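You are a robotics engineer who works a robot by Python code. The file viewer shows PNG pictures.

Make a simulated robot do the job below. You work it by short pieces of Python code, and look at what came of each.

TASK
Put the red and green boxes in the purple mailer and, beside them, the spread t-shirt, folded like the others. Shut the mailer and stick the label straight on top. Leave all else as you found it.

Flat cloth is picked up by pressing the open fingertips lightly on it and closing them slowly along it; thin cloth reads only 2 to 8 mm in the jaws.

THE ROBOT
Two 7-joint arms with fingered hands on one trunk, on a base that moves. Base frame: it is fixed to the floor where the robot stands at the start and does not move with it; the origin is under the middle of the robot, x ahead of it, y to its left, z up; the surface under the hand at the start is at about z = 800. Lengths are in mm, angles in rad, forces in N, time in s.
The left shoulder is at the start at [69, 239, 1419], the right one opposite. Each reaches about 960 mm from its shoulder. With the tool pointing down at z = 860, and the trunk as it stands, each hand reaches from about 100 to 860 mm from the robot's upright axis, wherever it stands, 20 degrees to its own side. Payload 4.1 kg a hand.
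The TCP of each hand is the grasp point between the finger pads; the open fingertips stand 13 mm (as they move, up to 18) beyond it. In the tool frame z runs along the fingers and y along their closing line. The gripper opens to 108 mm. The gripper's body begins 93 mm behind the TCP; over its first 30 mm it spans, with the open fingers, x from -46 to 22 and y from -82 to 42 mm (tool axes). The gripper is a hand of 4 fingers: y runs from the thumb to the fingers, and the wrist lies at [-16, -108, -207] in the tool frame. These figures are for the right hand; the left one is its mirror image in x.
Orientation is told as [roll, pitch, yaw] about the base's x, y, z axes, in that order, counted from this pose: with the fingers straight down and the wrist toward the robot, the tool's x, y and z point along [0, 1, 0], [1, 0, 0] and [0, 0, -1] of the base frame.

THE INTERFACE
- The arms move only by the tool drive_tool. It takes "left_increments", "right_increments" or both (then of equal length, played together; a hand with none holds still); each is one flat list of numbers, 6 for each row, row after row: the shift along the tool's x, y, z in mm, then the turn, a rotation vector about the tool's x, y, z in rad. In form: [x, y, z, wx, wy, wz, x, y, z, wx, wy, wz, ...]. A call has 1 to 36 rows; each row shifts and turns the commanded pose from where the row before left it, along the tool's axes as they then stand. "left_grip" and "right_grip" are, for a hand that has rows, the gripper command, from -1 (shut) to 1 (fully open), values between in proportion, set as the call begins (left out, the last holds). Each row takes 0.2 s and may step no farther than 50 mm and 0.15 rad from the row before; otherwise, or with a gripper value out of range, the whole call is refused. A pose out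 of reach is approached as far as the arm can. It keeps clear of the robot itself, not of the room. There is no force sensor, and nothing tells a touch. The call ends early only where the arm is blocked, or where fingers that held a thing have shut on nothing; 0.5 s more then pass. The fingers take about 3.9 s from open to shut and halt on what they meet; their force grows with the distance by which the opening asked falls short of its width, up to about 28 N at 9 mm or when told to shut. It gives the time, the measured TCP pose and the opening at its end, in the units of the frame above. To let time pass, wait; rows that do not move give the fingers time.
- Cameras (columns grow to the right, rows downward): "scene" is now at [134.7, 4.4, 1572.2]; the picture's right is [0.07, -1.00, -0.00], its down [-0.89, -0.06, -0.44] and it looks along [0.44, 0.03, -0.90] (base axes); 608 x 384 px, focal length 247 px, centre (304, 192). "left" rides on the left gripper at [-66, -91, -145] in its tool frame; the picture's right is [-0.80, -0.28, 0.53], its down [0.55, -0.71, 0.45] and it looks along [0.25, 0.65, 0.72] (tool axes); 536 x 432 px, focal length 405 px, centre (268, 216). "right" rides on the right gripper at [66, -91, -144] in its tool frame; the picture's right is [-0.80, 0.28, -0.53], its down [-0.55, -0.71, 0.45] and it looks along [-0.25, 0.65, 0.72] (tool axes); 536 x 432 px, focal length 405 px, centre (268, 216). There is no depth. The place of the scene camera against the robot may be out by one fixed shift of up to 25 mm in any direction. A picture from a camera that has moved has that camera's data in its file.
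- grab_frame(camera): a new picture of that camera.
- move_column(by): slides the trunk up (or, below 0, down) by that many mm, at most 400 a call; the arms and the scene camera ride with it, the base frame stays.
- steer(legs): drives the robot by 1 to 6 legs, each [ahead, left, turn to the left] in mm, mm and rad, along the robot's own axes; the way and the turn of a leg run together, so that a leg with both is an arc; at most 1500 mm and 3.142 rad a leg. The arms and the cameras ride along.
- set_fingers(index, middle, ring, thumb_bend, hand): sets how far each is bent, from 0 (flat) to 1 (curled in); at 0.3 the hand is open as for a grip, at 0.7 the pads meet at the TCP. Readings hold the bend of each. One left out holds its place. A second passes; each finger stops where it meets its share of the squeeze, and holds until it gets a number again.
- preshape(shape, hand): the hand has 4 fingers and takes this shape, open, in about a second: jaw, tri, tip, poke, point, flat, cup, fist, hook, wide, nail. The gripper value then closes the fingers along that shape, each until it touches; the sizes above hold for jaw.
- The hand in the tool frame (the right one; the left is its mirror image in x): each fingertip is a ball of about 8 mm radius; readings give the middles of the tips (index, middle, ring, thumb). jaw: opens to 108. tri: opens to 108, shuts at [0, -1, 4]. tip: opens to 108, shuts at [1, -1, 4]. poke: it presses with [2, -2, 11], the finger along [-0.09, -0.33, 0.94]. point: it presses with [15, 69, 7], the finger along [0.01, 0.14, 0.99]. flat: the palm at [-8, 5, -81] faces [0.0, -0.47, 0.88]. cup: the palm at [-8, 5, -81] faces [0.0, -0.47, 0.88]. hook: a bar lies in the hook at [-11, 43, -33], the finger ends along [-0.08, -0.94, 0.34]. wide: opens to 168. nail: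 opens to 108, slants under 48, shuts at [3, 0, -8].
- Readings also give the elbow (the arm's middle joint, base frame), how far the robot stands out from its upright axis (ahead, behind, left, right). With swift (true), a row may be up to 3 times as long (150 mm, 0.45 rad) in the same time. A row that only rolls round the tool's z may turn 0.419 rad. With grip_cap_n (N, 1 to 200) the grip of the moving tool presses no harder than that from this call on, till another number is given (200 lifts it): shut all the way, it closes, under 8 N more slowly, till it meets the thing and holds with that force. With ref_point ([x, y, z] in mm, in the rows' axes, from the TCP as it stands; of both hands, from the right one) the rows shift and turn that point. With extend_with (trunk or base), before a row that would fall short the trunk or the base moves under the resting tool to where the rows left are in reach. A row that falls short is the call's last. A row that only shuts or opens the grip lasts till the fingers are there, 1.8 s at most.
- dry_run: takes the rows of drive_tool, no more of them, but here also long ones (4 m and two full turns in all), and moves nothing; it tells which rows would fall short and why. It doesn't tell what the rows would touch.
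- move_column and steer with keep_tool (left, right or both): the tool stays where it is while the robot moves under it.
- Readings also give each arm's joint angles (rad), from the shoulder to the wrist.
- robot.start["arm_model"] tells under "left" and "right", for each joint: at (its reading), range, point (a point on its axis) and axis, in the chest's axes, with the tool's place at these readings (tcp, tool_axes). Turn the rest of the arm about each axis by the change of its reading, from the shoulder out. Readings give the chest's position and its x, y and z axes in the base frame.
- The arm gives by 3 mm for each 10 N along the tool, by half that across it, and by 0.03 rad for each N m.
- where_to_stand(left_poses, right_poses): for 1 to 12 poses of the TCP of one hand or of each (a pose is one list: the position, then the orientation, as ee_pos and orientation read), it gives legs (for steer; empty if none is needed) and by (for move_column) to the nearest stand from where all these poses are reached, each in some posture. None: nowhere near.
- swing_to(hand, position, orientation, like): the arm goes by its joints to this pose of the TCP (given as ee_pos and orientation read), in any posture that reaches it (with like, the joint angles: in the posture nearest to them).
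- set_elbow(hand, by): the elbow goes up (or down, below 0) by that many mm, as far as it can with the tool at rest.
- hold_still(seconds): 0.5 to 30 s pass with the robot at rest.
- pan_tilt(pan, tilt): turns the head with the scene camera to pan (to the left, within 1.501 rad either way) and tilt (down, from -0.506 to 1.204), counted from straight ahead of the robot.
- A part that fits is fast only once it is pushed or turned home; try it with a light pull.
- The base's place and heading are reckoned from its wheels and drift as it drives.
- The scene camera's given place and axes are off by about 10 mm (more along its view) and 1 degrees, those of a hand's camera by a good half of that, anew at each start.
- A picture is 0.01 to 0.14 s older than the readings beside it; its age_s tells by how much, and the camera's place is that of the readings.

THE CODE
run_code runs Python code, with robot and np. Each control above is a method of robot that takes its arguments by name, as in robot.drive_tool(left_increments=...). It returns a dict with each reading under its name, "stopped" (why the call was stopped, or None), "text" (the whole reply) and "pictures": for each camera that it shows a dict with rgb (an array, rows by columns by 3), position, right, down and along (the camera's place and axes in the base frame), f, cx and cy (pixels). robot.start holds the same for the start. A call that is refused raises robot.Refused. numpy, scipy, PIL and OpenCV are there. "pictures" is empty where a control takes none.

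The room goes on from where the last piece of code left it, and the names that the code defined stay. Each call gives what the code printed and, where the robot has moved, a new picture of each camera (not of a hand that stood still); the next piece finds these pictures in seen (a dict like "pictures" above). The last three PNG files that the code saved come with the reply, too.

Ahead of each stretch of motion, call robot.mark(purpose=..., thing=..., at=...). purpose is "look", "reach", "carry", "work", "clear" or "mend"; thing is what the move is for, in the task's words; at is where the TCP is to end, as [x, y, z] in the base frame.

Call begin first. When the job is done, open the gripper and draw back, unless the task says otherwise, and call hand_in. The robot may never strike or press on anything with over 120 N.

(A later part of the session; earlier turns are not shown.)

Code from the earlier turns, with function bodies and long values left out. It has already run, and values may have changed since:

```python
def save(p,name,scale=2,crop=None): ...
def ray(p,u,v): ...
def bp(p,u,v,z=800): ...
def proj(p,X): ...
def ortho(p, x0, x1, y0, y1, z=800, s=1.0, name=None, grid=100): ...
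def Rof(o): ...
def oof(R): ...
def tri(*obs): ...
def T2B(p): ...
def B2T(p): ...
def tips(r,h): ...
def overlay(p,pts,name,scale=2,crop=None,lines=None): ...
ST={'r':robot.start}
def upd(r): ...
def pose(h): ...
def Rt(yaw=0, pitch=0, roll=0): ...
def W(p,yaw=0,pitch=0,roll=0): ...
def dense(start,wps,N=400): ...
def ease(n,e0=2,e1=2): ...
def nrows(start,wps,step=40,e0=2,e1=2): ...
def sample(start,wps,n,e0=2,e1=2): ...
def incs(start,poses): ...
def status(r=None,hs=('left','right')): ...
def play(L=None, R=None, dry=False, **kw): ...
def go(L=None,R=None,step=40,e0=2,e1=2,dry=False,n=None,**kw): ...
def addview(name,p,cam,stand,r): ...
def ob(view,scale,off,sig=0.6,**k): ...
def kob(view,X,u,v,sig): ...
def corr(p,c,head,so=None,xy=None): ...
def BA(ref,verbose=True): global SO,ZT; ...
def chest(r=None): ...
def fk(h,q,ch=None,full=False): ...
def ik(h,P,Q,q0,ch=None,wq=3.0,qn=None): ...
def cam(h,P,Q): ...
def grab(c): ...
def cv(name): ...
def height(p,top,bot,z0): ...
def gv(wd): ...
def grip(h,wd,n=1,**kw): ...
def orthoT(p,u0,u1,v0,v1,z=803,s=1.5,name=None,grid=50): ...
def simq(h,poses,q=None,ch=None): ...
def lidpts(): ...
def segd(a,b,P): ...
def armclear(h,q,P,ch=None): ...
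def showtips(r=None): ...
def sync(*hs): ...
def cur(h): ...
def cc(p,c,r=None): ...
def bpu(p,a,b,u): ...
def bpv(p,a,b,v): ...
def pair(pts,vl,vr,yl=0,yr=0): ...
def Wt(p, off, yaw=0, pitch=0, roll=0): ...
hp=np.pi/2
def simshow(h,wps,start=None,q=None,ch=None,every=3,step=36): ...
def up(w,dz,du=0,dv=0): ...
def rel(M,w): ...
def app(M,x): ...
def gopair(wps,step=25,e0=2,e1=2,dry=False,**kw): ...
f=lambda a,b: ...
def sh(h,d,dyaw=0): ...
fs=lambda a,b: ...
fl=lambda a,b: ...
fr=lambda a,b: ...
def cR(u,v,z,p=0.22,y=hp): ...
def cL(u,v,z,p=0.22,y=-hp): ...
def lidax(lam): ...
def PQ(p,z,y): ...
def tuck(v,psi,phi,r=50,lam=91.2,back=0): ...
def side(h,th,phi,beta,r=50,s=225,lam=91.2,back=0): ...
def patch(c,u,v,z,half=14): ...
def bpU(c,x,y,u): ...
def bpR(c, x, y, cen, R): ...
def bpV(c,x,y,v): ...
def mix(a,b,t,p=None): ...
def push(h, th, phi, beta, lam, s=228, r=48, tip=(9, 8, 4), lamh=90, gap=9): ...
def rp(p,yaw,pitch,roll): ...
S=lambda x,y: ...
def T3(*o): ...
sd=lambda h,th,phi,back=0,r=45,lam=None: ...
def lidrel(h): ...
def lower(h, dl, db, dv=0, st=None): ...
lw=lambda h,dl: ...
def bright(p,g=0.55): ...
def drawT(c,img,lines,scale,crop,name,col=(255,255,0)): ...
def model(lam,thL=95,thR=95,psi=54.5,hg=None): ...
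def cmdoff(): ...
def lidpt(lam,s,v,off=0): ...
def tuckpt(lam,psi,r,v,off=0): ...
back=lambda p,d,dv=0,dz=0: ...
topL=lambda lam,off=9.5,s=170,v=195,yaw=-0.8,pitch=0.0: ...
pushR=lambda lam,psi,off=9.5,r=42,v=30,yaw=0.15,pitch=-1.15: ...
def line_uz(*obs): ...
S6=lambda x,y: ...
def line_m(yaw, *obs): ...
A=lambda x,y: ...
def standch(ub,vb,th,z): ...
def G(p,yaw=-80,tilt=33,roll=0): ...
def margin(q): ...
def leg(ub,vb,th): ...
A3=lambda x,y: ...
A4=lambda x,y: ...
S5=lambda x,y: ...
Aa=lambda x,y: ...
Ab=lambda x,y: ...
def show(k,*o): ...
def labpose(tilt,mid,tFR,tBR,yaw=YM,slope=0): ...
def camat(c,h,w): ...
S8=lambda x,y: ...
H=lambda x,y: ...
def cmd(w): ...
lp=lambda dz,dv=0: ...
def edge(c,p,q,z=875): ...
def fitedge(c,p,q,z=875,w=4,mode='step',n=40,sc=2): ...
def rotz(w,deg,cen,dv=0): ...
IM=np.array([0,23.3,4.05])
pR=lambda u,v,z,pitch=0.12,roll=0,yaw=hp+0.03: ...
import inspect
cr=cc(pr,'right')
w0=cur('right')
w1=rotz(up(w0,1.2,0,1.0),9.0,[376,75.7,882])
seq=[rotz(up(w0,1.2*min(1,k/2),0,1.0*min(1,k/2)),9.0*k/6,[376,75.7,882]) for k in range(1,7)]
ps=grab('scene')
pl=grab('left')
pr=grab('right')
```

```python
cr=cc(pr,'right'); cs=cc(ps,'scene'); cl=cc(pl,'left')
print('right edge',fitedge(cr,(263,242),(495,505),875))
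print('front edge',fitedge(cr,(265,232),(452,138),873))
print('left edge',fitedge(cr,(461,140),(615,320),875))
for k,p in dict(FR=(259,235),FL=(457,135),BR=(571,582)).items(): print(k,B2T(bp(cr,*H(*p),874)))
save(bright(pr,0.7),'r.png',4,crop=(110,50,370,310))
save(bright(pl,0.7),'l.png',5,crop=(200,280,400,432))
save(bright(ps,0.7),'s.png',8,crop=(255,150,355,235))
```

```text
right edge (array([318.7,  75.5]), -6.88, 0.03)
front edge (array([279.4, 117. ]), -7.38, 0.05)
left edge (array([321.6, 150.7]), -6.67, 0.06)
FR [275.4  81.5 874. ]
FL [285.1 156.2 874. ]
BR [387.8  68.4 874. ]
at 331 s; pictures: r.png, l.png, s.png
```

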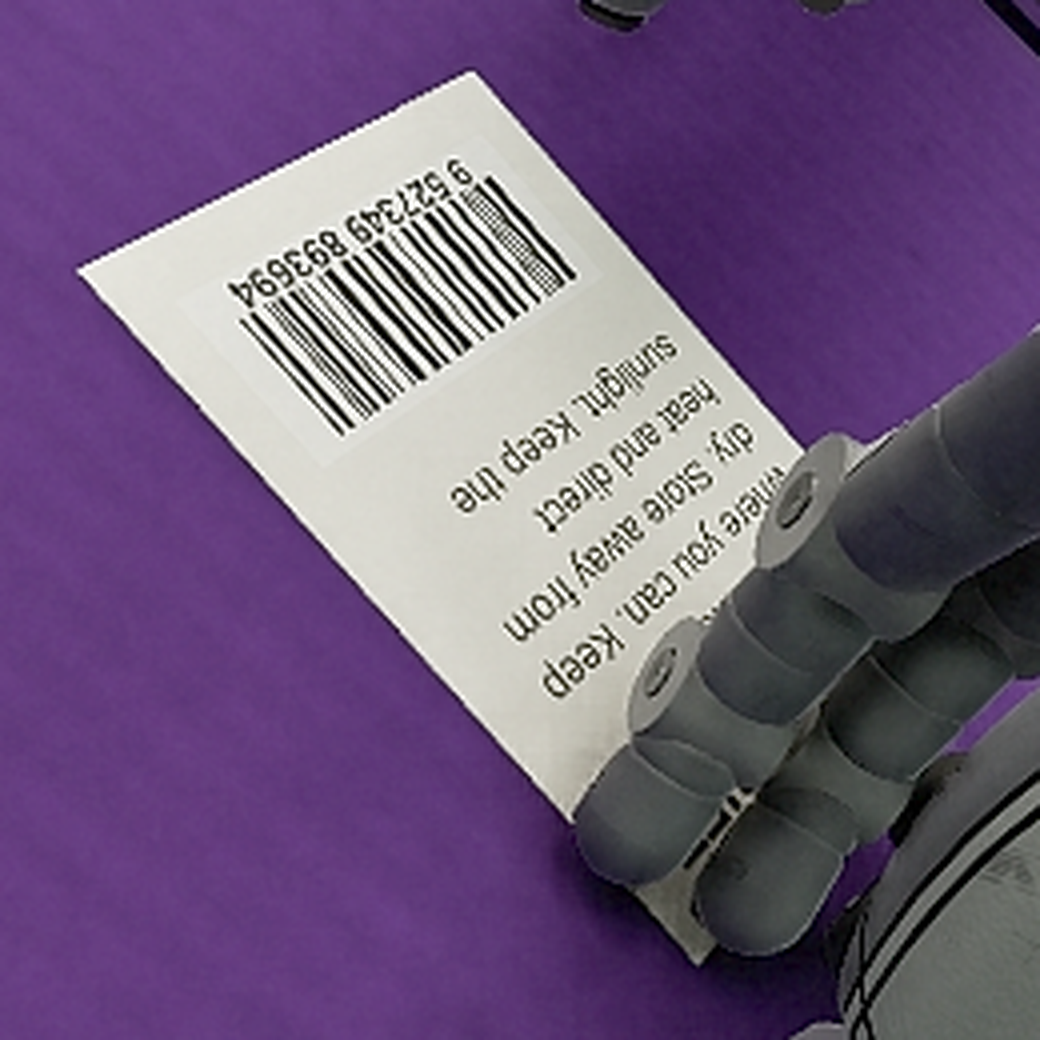

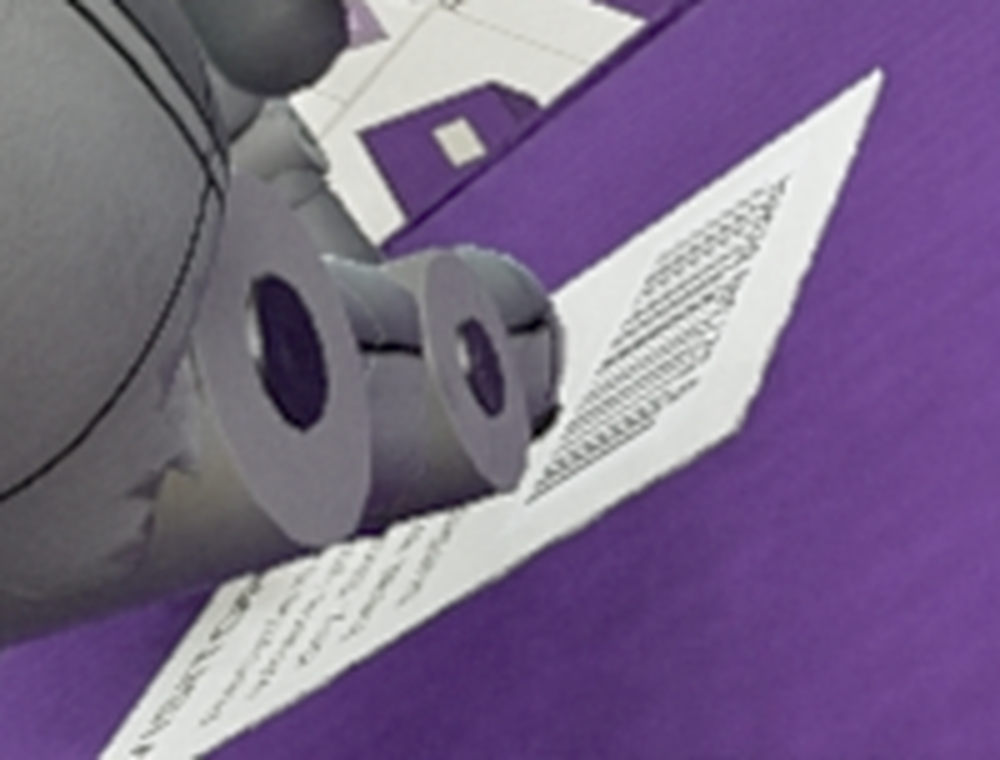

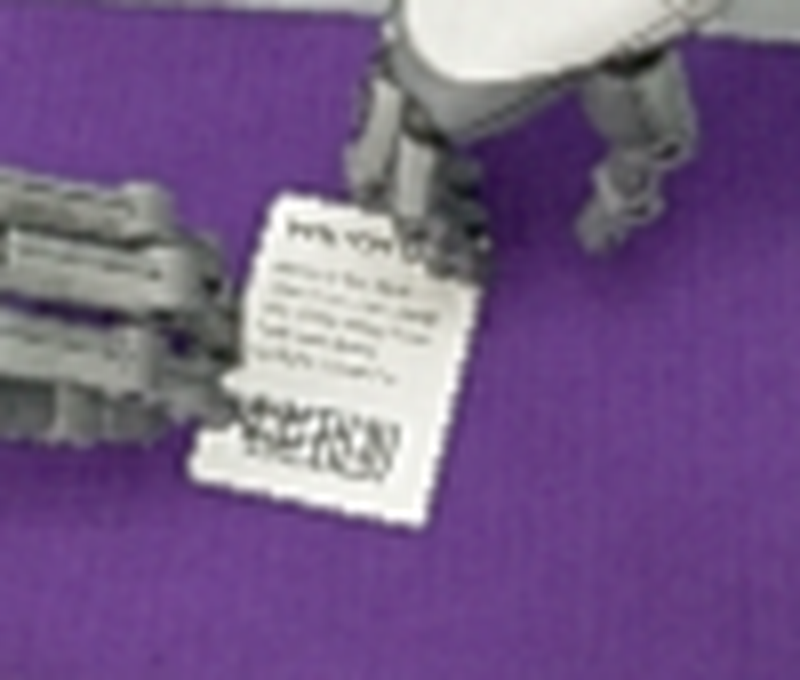

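```python
save(bright(pr,0.5),'r.png',9,crop=(225,0,345,80))
save(bright(pl,0.6),'l.png',10,crop=(255,315,355,400))
save(bright(pr,0.5),'r2.png',8,crop=(225,220,345,385))
for nm,(x,y) in dict(a=(525,108),).items(): print(B2T(bp(cr,*H(x,y),892)))
print(robot.start['text'][:3000])
```

```text
[295.3 164.4 892. ]
clock: 0.0
left_ee_pos: [454.7, 173.2, 986.3]
left_orientation: [0.0, 0.002, -0.002]
left_gripper_width: 107.6
left_shape: jaw
left_bend: [0.3, 0.3, 0.3, 0.3]
left_fingertips: [[-8.5, 60.9, 3.7], [9.6, 61.0, 5.2], [27.5, 62.8, 0.1], [6.7, -61.2, 1.7]]
left_joint angles: [-0.054, 0.276, -0.576, 2.265, -0.166, -1.536, 0.602]
left_elbow: [75.0, 327.0, 1045.0]
right_ee_pos: [631.3, -237.8, 1019.9]
right_orientation: [0.0, 0.0, 0.0]
right_gripper_width: 108.0
right_shape: jaw
right_bend: [0.3, 0.3, 0.3, 0.3]
right_fingertips: [[9.5, 60.8, 3.7], [-10.3, 62.4, 4.2], [-28.0, 62.5, 0.4], [-6.9, -61.1, 2.3]]
right_joint angles: [0.489, 0.768, -0.771, 1.944, 0.358, -1.307, 0.998]
right_elbow: [265.0, -474.0, 1180.0]
trunk travel left (down, up): [-925.0, 15.0]
robot x, y, heading: [-2.8, -2.4, -0.003]
stands out: [710.0, 290.0, 400.0, 560.0]
chest position: [4.0, -0.8, 1418.5]
chest axes: [[1.0, 0.0, -0.0028], [0.0, 1.0, 0.0006], [0.0028, -0.0006, 1.0]]
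head pan, tilt: [0.066, 1.108]
at 331 s; pictures: r.png, l.png, r2.png
```

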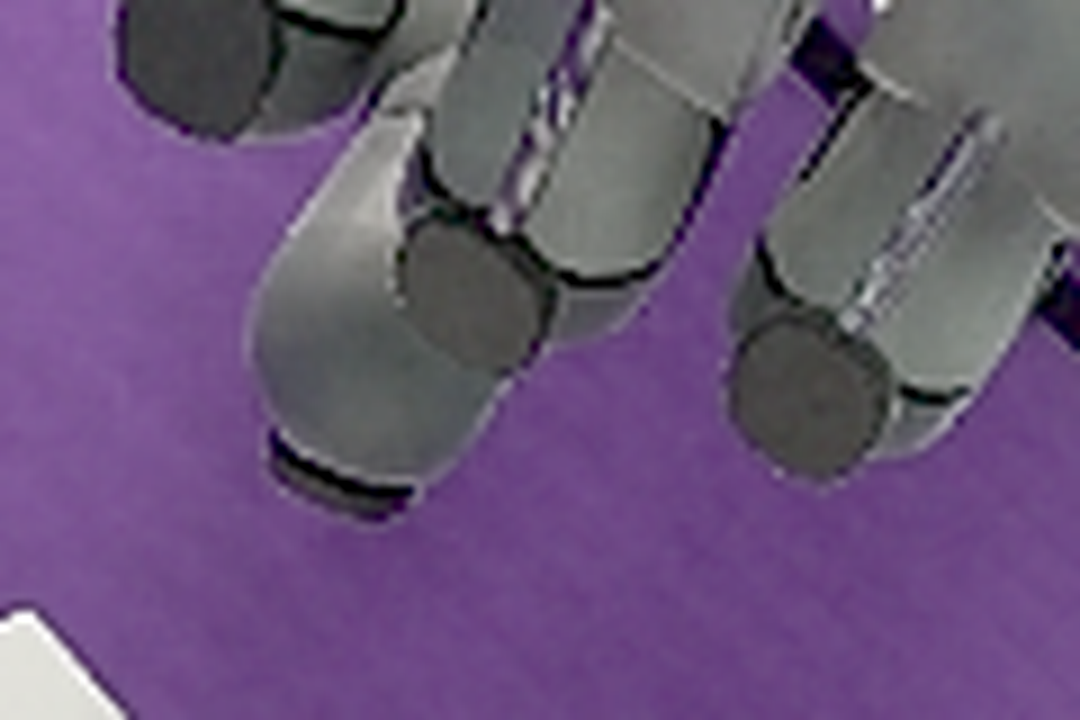

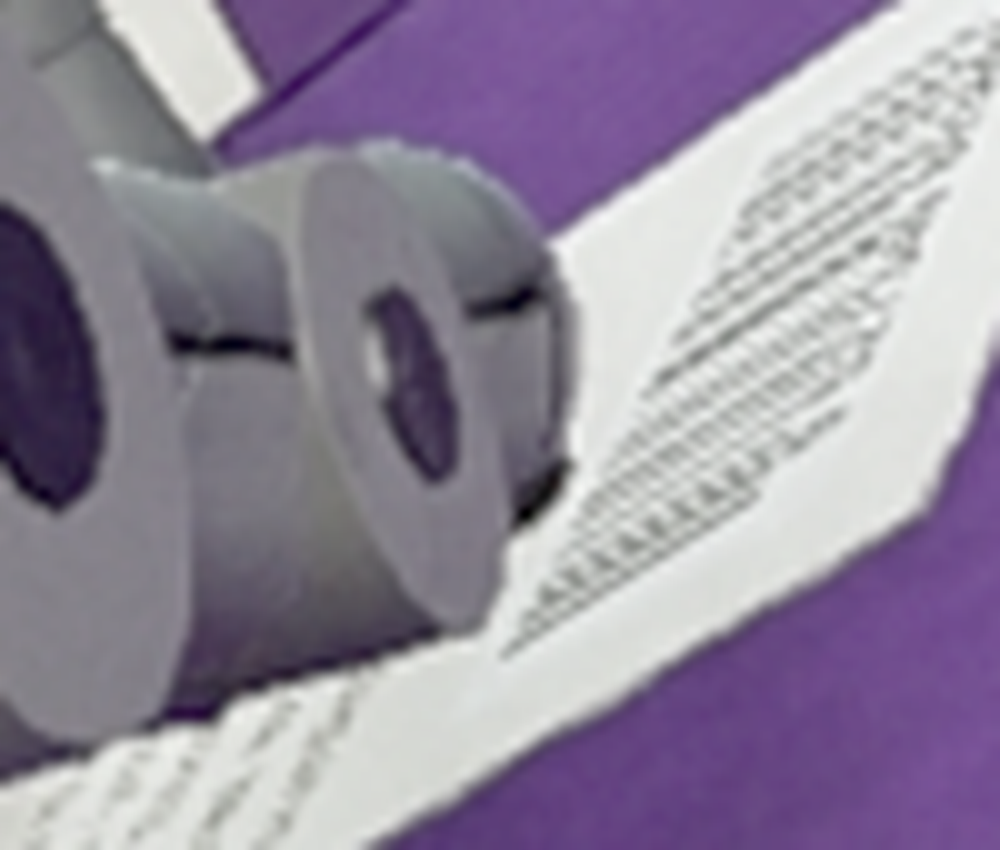

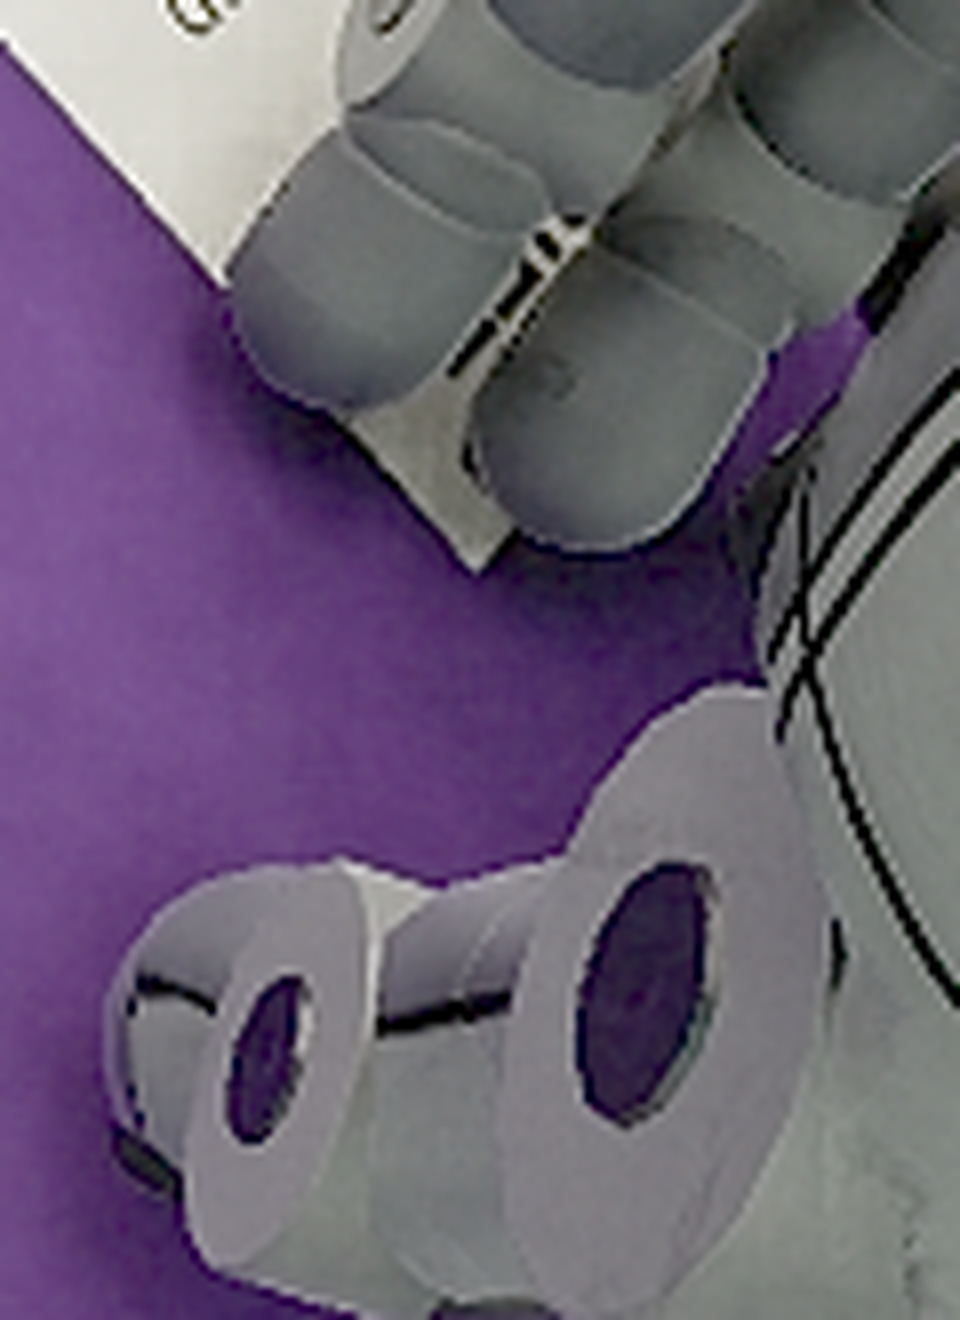

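```python
X,e=tri((cr,263.0,55.6),(cl,311.3,360.7)); print('nail',B2T(X),e)
wl=cur('left'); print(B2T(wl[0]))
tp=B2T(tips(ST['r'],'left')[3]); print(tp)
off=np.array([1.6,-21.2,2.9])
def thL(u,v,z,R=wl[1]): return (T2B([u,v,z])-R@off,R)
a=thL(293,174,884); b=thL(293,171,879.5); c=thL(293,158,879.5)
print(B2T(a[0]),B2T(c[0]))
r=go([a,b,c],None,step=6,dry=True)
```

```text
nail [293.1 167.6 887. ] [5.1, 6.7]
[288.1 162.9 914.8]
[290.8 173.5 896.9]
[290.  162.5 901.9] [290.  146.5 897.4]
every row is in reach
left fingertips at the last pose, as now bent (base frame): [[306.0, 50.0, 909.0], [324.0, 46.0, 911.0], [342.0, 47.0, 917.0], [324.0, 74.0, 880.0]]
at 331 s; pictures: scene
```

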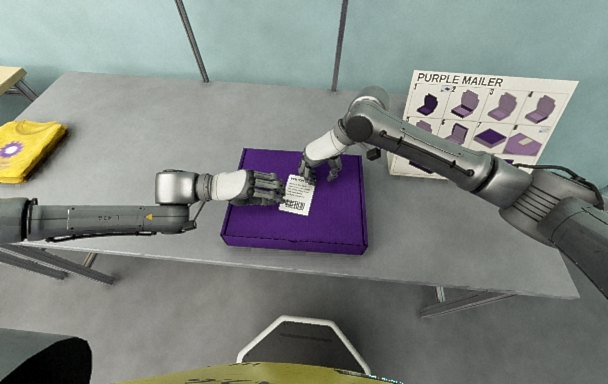

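```python
a=thL(293,173.5,886); b=thL(293,170.5,880); c=thL(293,155,880)
robot.mark(purpose='mend',thing='label',at=[float(x) for x in c[0]])
r=go([a,b,c],None,step=4,e0=1,e1=1)
status(); showtips()
ps=grab('scene'); pl=grab('left'); pr=grab('right')
cr=cc(pr,'right')
save(bright(pr,0.6),'r.png',4,crop=(100,10,370,310)); save(bright(pl,0.7),'l.png',4,crop=(170,230,450,432))
```

```text
t 333.5 stopped None base [-147.9, 91.2, -0.273] chest z 1309.4
left T [289.6 145.6 899.5] rpy [0.244, -0.873, -1.631] w 25.2 elb [  68.1  586.4 1122. ] q [0.487, 1.019, -1.37, 1.794, 0.192, 0.644, 0.333]
right T [380.7  52.6 890. ] rpy [-0.002, 0.113, 1.755] w 29.2 elb [ 212.5 -310.6 1098. ] q [0.827, 0.508, -1.002, 1.777, 1.248, -1.25, -0.559]
left tips [[280.4, 128.6, 911.3], [299.4, 129.9, 912.8], [316.7, 135.7, 918.4], [292.6, 157.2, 881.7]] tool [[-9.4, 20.3, 3.7], [9.6, 19.9, 5.5], [28.2, 19.8, 1.1], [1.6, -21.2, 2.9]]
right tips [[367.0, 73.3, 883.5], [386.3, 76.0, 883.6], [403.5, 79.9, 888.1], [386.2, 30.1, 889.4]] tool [[9.6, 23.4, 3.9], [-9.8, 22.5, 3.9], [-27.5, 22.7, -0.6], [-1.3, -23.0, 3.2]]
at 333 s; pictures: scene, left, r.png, l.png
```

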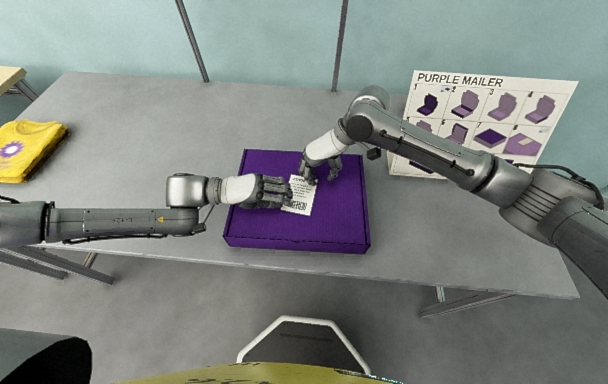

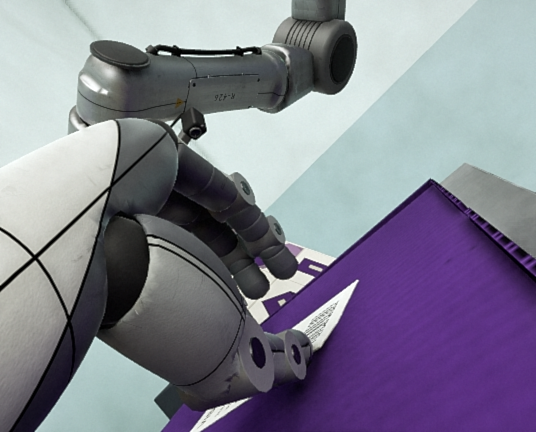

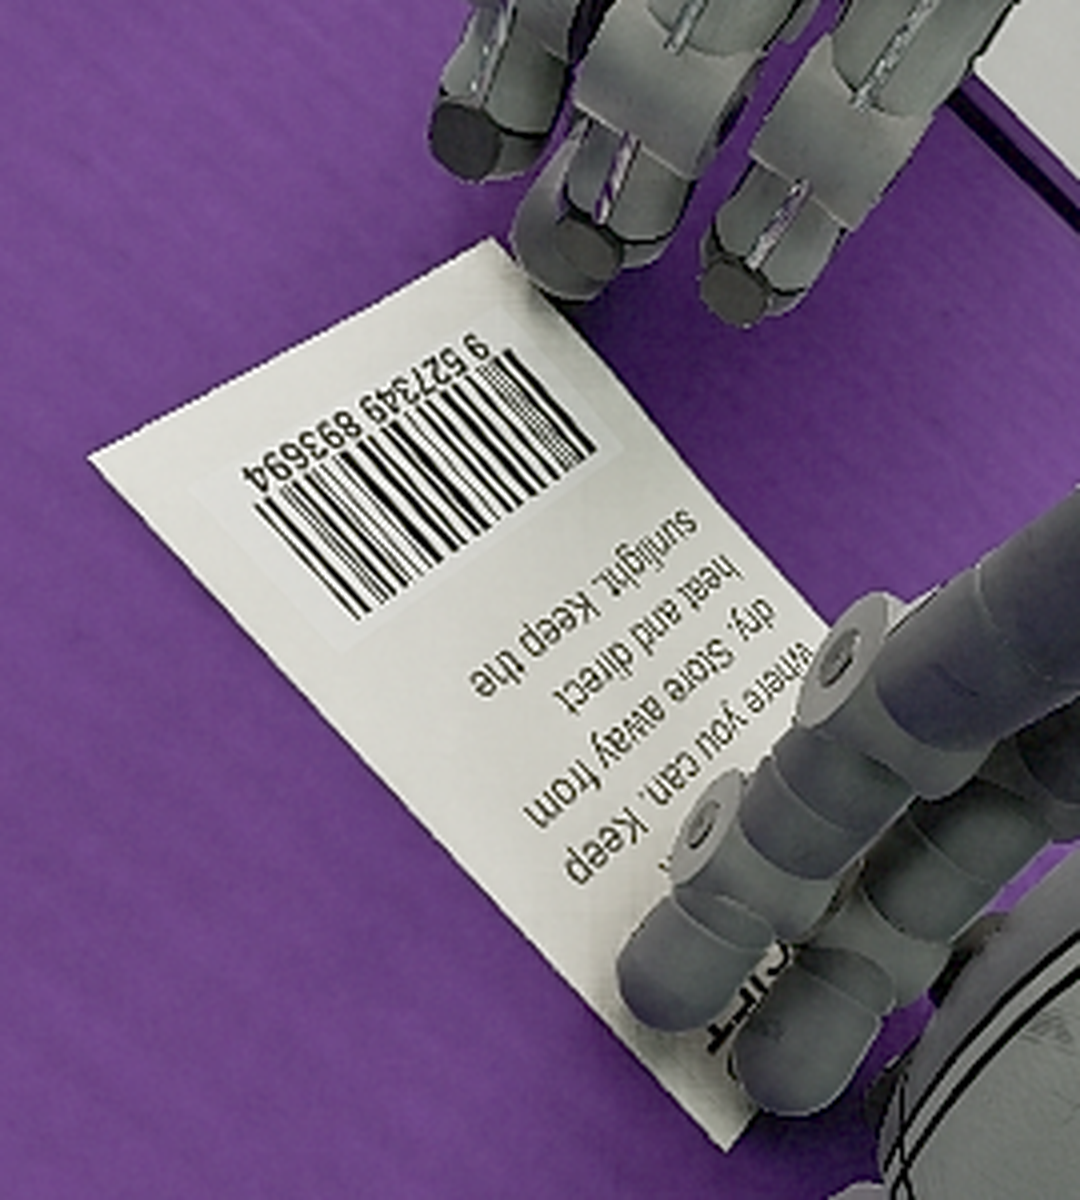

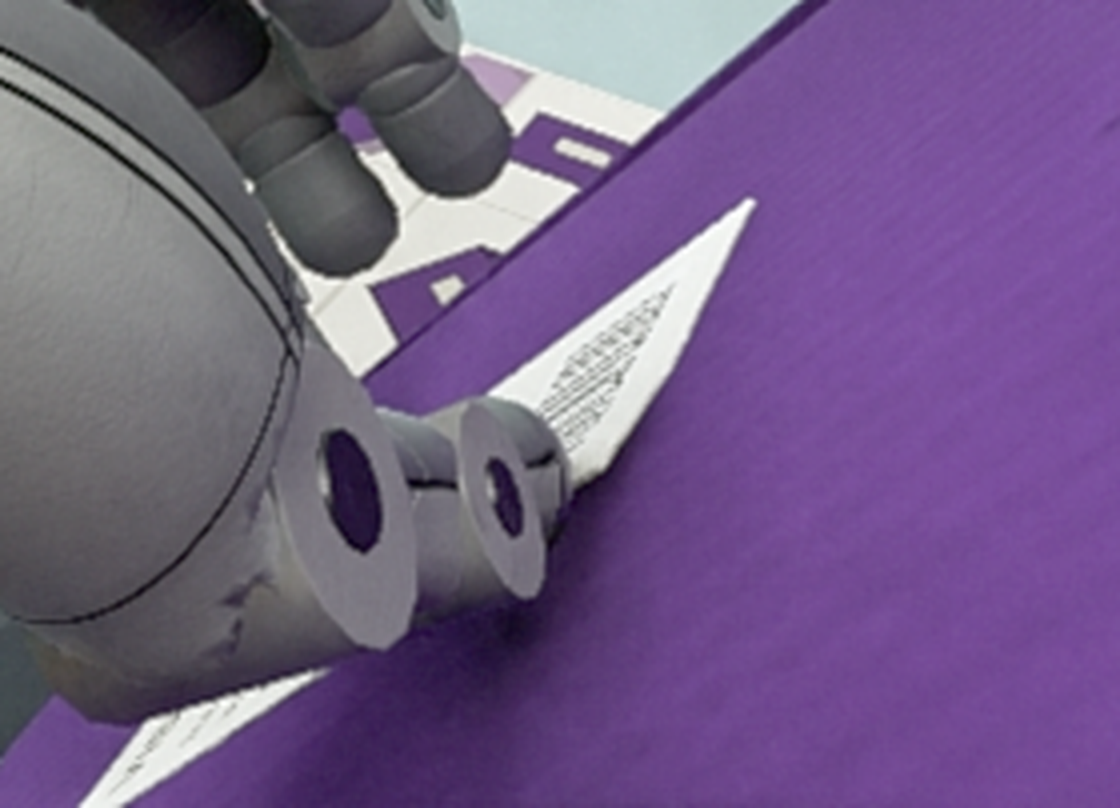

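```python
cs=cc(ps,'scene')
def f4(x,y,x0=100,y0=10): return (2*(x0+x/4),2*(y0+y/4))
print('right edge',fitedge(cr,f4(95,468),f4(715,1140),874))
print('front edge',fitedge(cr,f4(100,452),f4(485,240),873))
print('left edge',fitedge(cr,f4(600,350),f4(820,615),874))
for k,p in dict(FR=(88,457),FL=(493,236),BR=(726,1152)).items(): print(k,B2T(bp(cr,*H(*f4(*p)),874)))
save(bright(ps,0.7),'s.png',6,crop=(205,135,385,265))
save(bright(pr,0.6),'r.png',2)
save(bright(pl,0.5),'l.png',12,crop=(280,320,360,400))
```

```text
right edge (array([330.7,  70.8]), -6.06, 0.04)
front edge (array([279. , 113.2]), -6.18, 0.13)
left edge (array([331.3, 147.1]), -7.85, 0.27)
FR [275.5  76.8 874. ]
FL [283.6 153.4 874. ]
BR [388.1  64.8 874. ]
at 333 s; pictures: s.png, r.png, l.png
```

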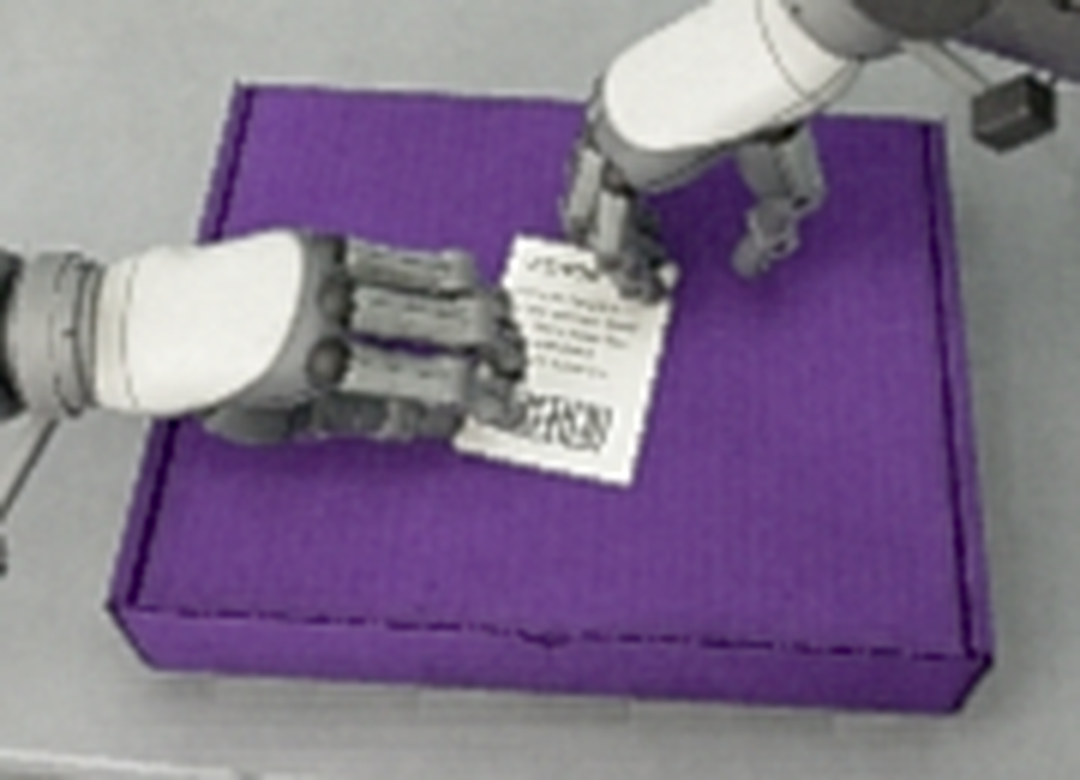

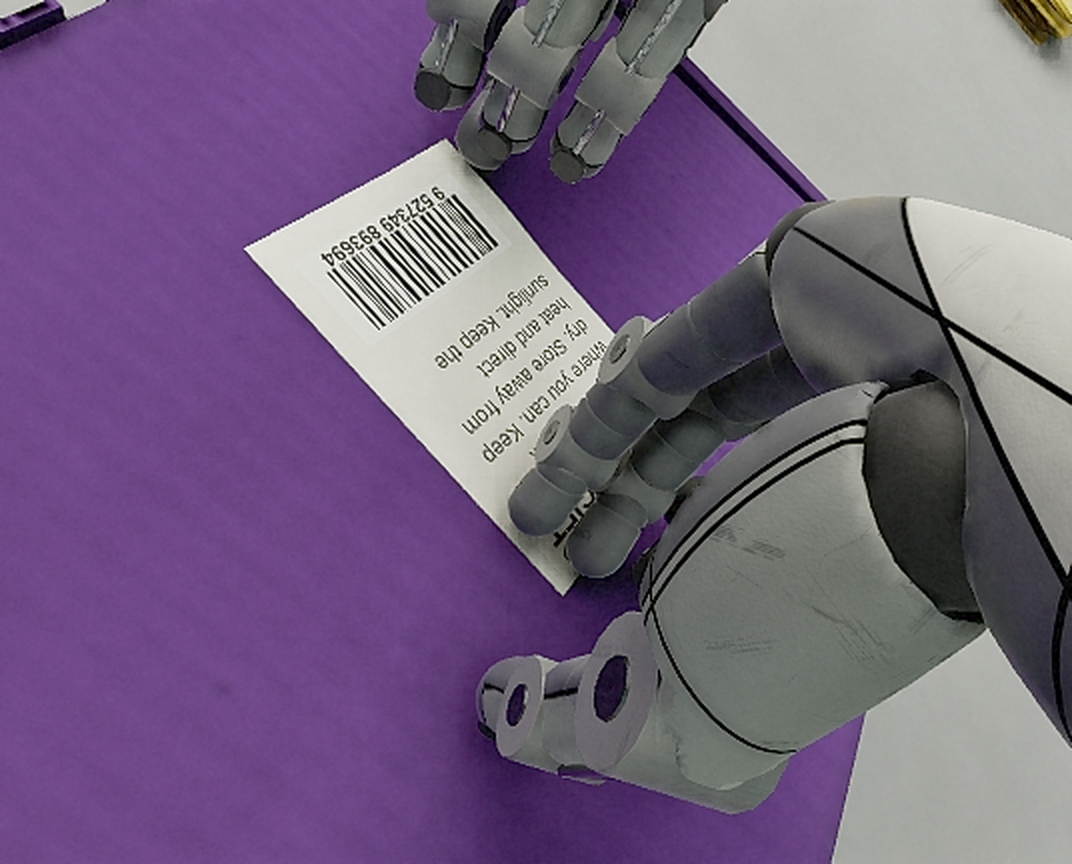

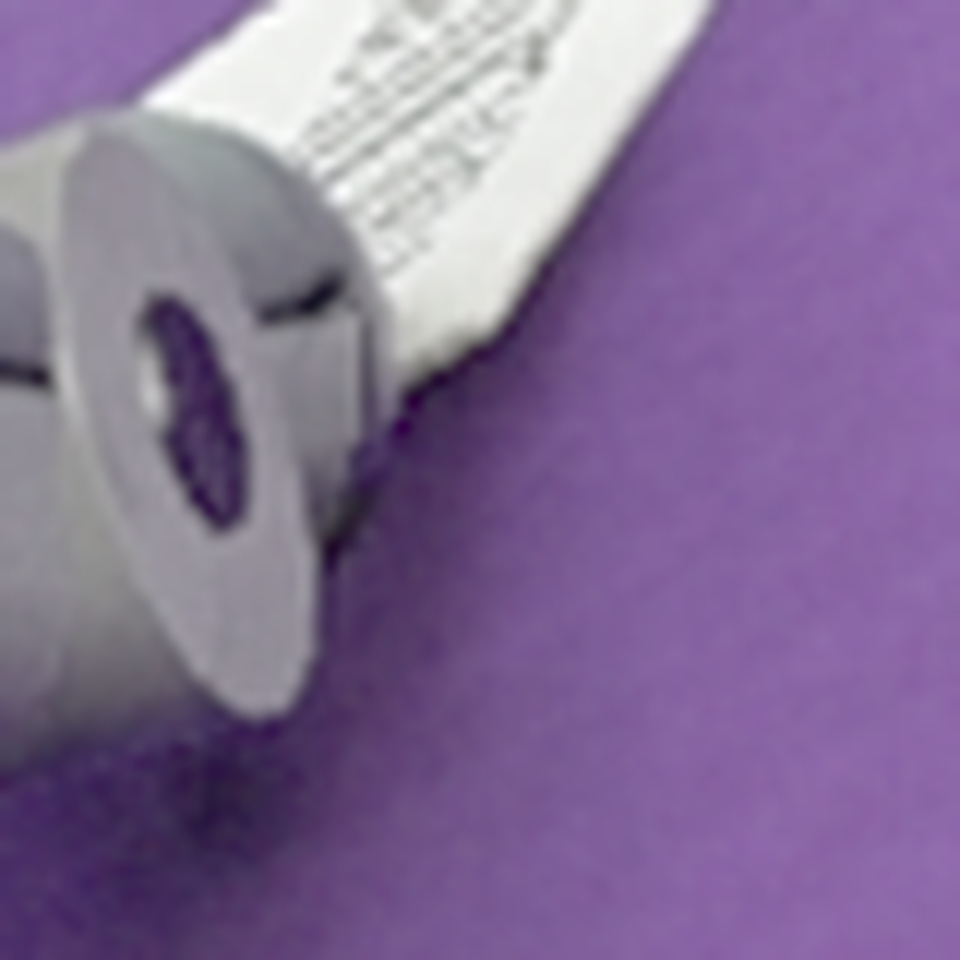

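```python
print('blemish',B2T(bp(cr,*H(221,690),875)))
c=thL(293,152,890)
robot.mark(purpose='mend',thing='label',at=[float(x) for x in c[0]])
seq=[thL(293,154.6,881.7),thL(293,154.0,883.5),thL(293,153.4,885.5),thL(293,152.7,887.8),c]
r=play(seq,None)
status(); showtips()
ps=grab('scene'); pl=grab('left'); pr=grab('right')
cr=cc(pr,'right')
save(bright(pr,0.6),'r.png',4,crop=(100,10,370,310)); save(bright(pl,0.7),'l.png',4,crop=(170,230,450,432))
```

```text
blemish [339.3  -0.5 875. ]
t 335.0 stopped None base [-147.9, 91.1, -0.273] chest z 1309.3
left T [290.7 141.1 907.8] rpy [0.255, -0.878, -1.638] w 23.8 elb [  67.8  587.4 1122.9] q [0.485, 1.023, -1.358, 1.819, 0.192, 0.627, 0.332]
right T [380.9  52.5 889.7] rpy [0.0, 0.112, 1.757] w 29.5 elb [ 212.5 -310.6 1098. ] q [0.827, 0.508, -1.004, 1.778, 1.248, -1.25, -0.559]
left tips [[281.4, 124.2, 919.6], [300.3, 125.5, 921.3], [317.6, 131.3, 926.9], [294.1, 151.9, 888.4]] tool [[-9.4, 20.3, 3.7], [9.6, 19.9, 5.5], [28.2, 19.8, 1.1], [1.6, -21.9, 4.5]]
right tips [[367.2, 73.1, 883.2], [387.2, 75.7, 883.6], [403.7, 79.8, 887.8], [386.5, 29.9, 889.1]] tool [[9.6, 23.4, 3.9], [-10.5, 22.2, 3.6], [-27.5, 22.7, -0.6], [-1.3, -23.0, 3.2]]
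at 335 s; pictures: scene, left, r.png, l.png
```

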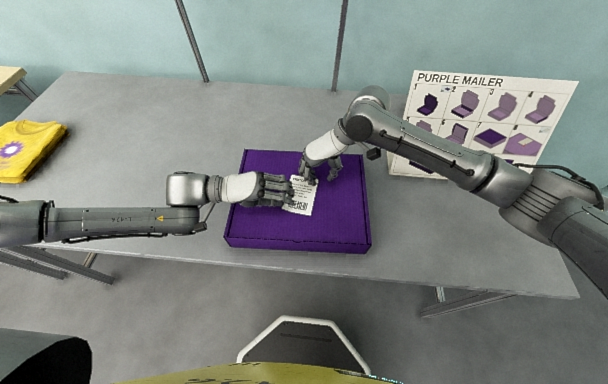

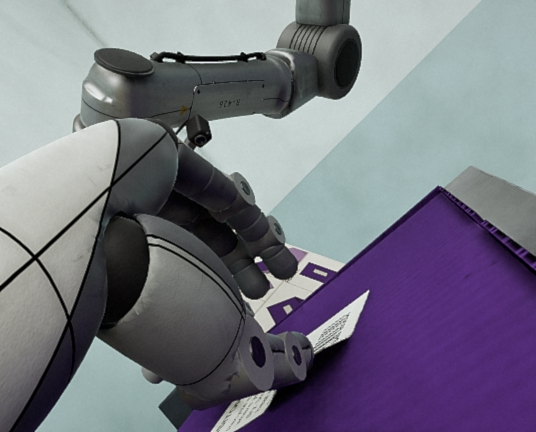

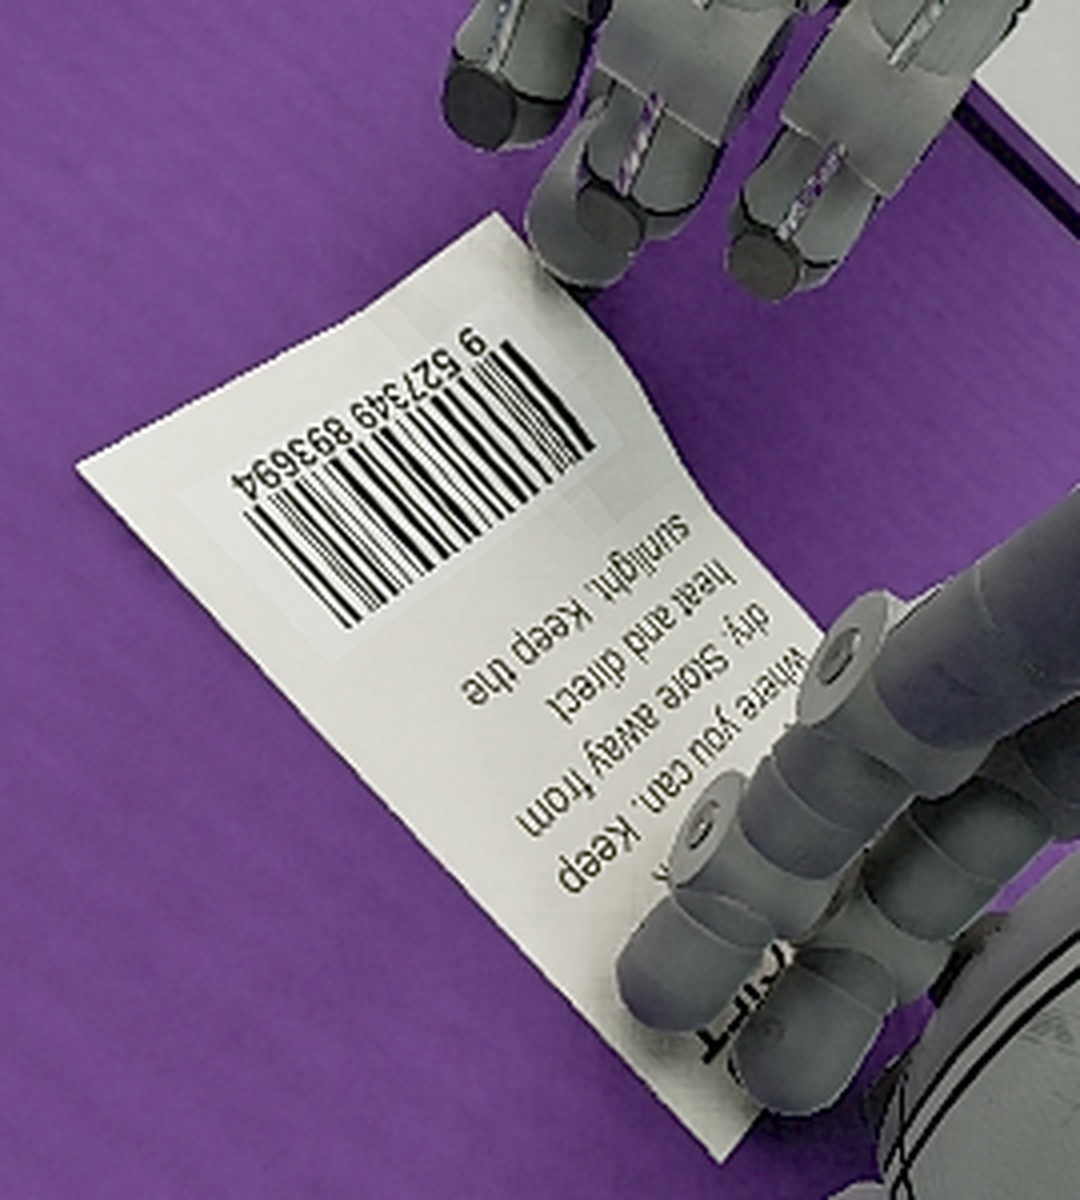

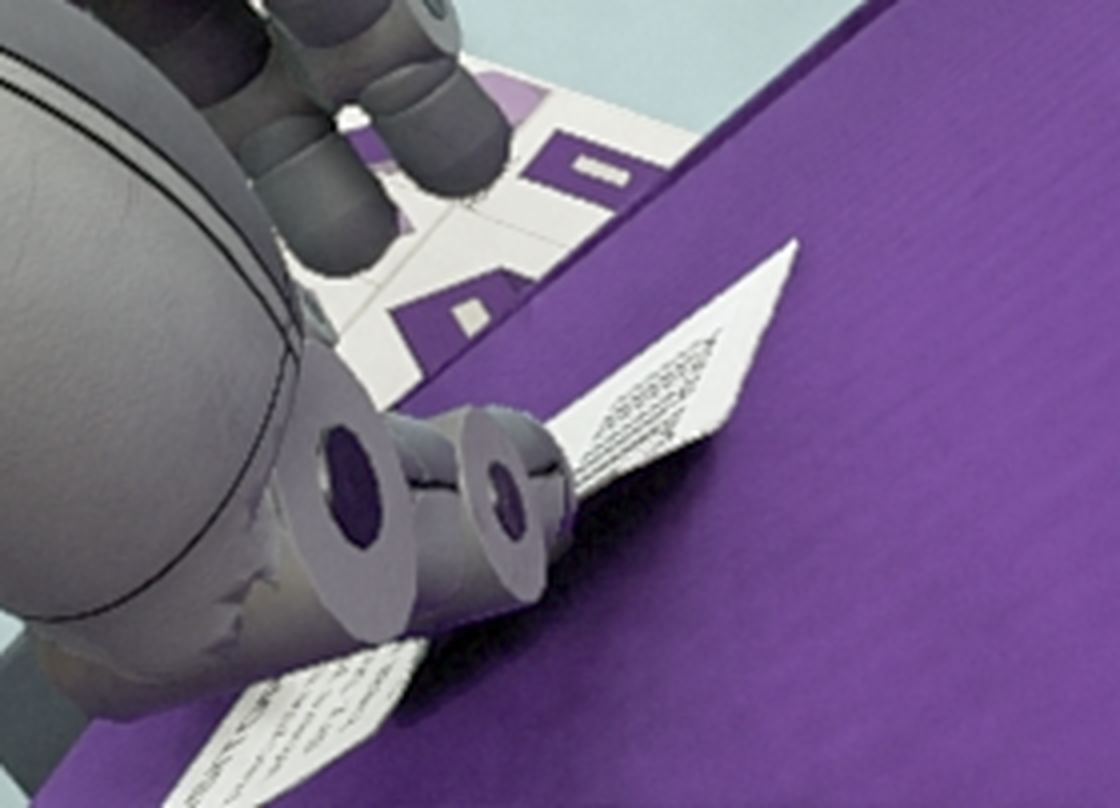

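```python
cs=cc(ps,'scene'); cl=cc(pl,'left')
print('right edge',fitedge(cr,f4(84,478),f4(712,1150),874))
print('front edge',fitedge(cr,f4(88,462),f4(355,318),873))
for k,p in dict(FR=(76,467),kink=(365,313),BR=(721,1163),lk=(716,508)).items(): print(k,B2T(bp(cr,*H(*f4(*p)),874)))
for z in (874,878,882): print(z,[B2T(bp(cr,*H(*f4(*p)),z)) for p in ((496,211),(615,345))])
g=pr['rgb'].astype(float).mean(2); g=np.clip((g-120)/(230-120),0,1)*255
save(g.astype(np.uint8),'r.png',6,crop=(110,50,320,260))
save(bright(pr,0.6),'r2.png',2)
save(bright(ps,0.7),'s.png',6,crop=(205,135,385,265))
```

```text
right edge (array([331. ,  68.7]), -5.78, 0.06)
front edge (array([277.8,  99.1]), -6.36, 0.04)
FR [275.8  74.5 874. ]
kink [281.5 124.3 874. ]
BR [388.3  63.1 874. ]
lk [334.6 145.2 874. ]
874 [array([281.1, 157.6, 874. ]), array([307.2, 155. , 874. ])]
878 [array([282.2, 153.1, 878. ]), array([307.7, 150.6, 878. ])]
882 [array([283.4, 148.5, 882. ]), array([308.2, 146.1, 882. ])]
at 335 s; pictures: r.png, r2.png, s.png
```

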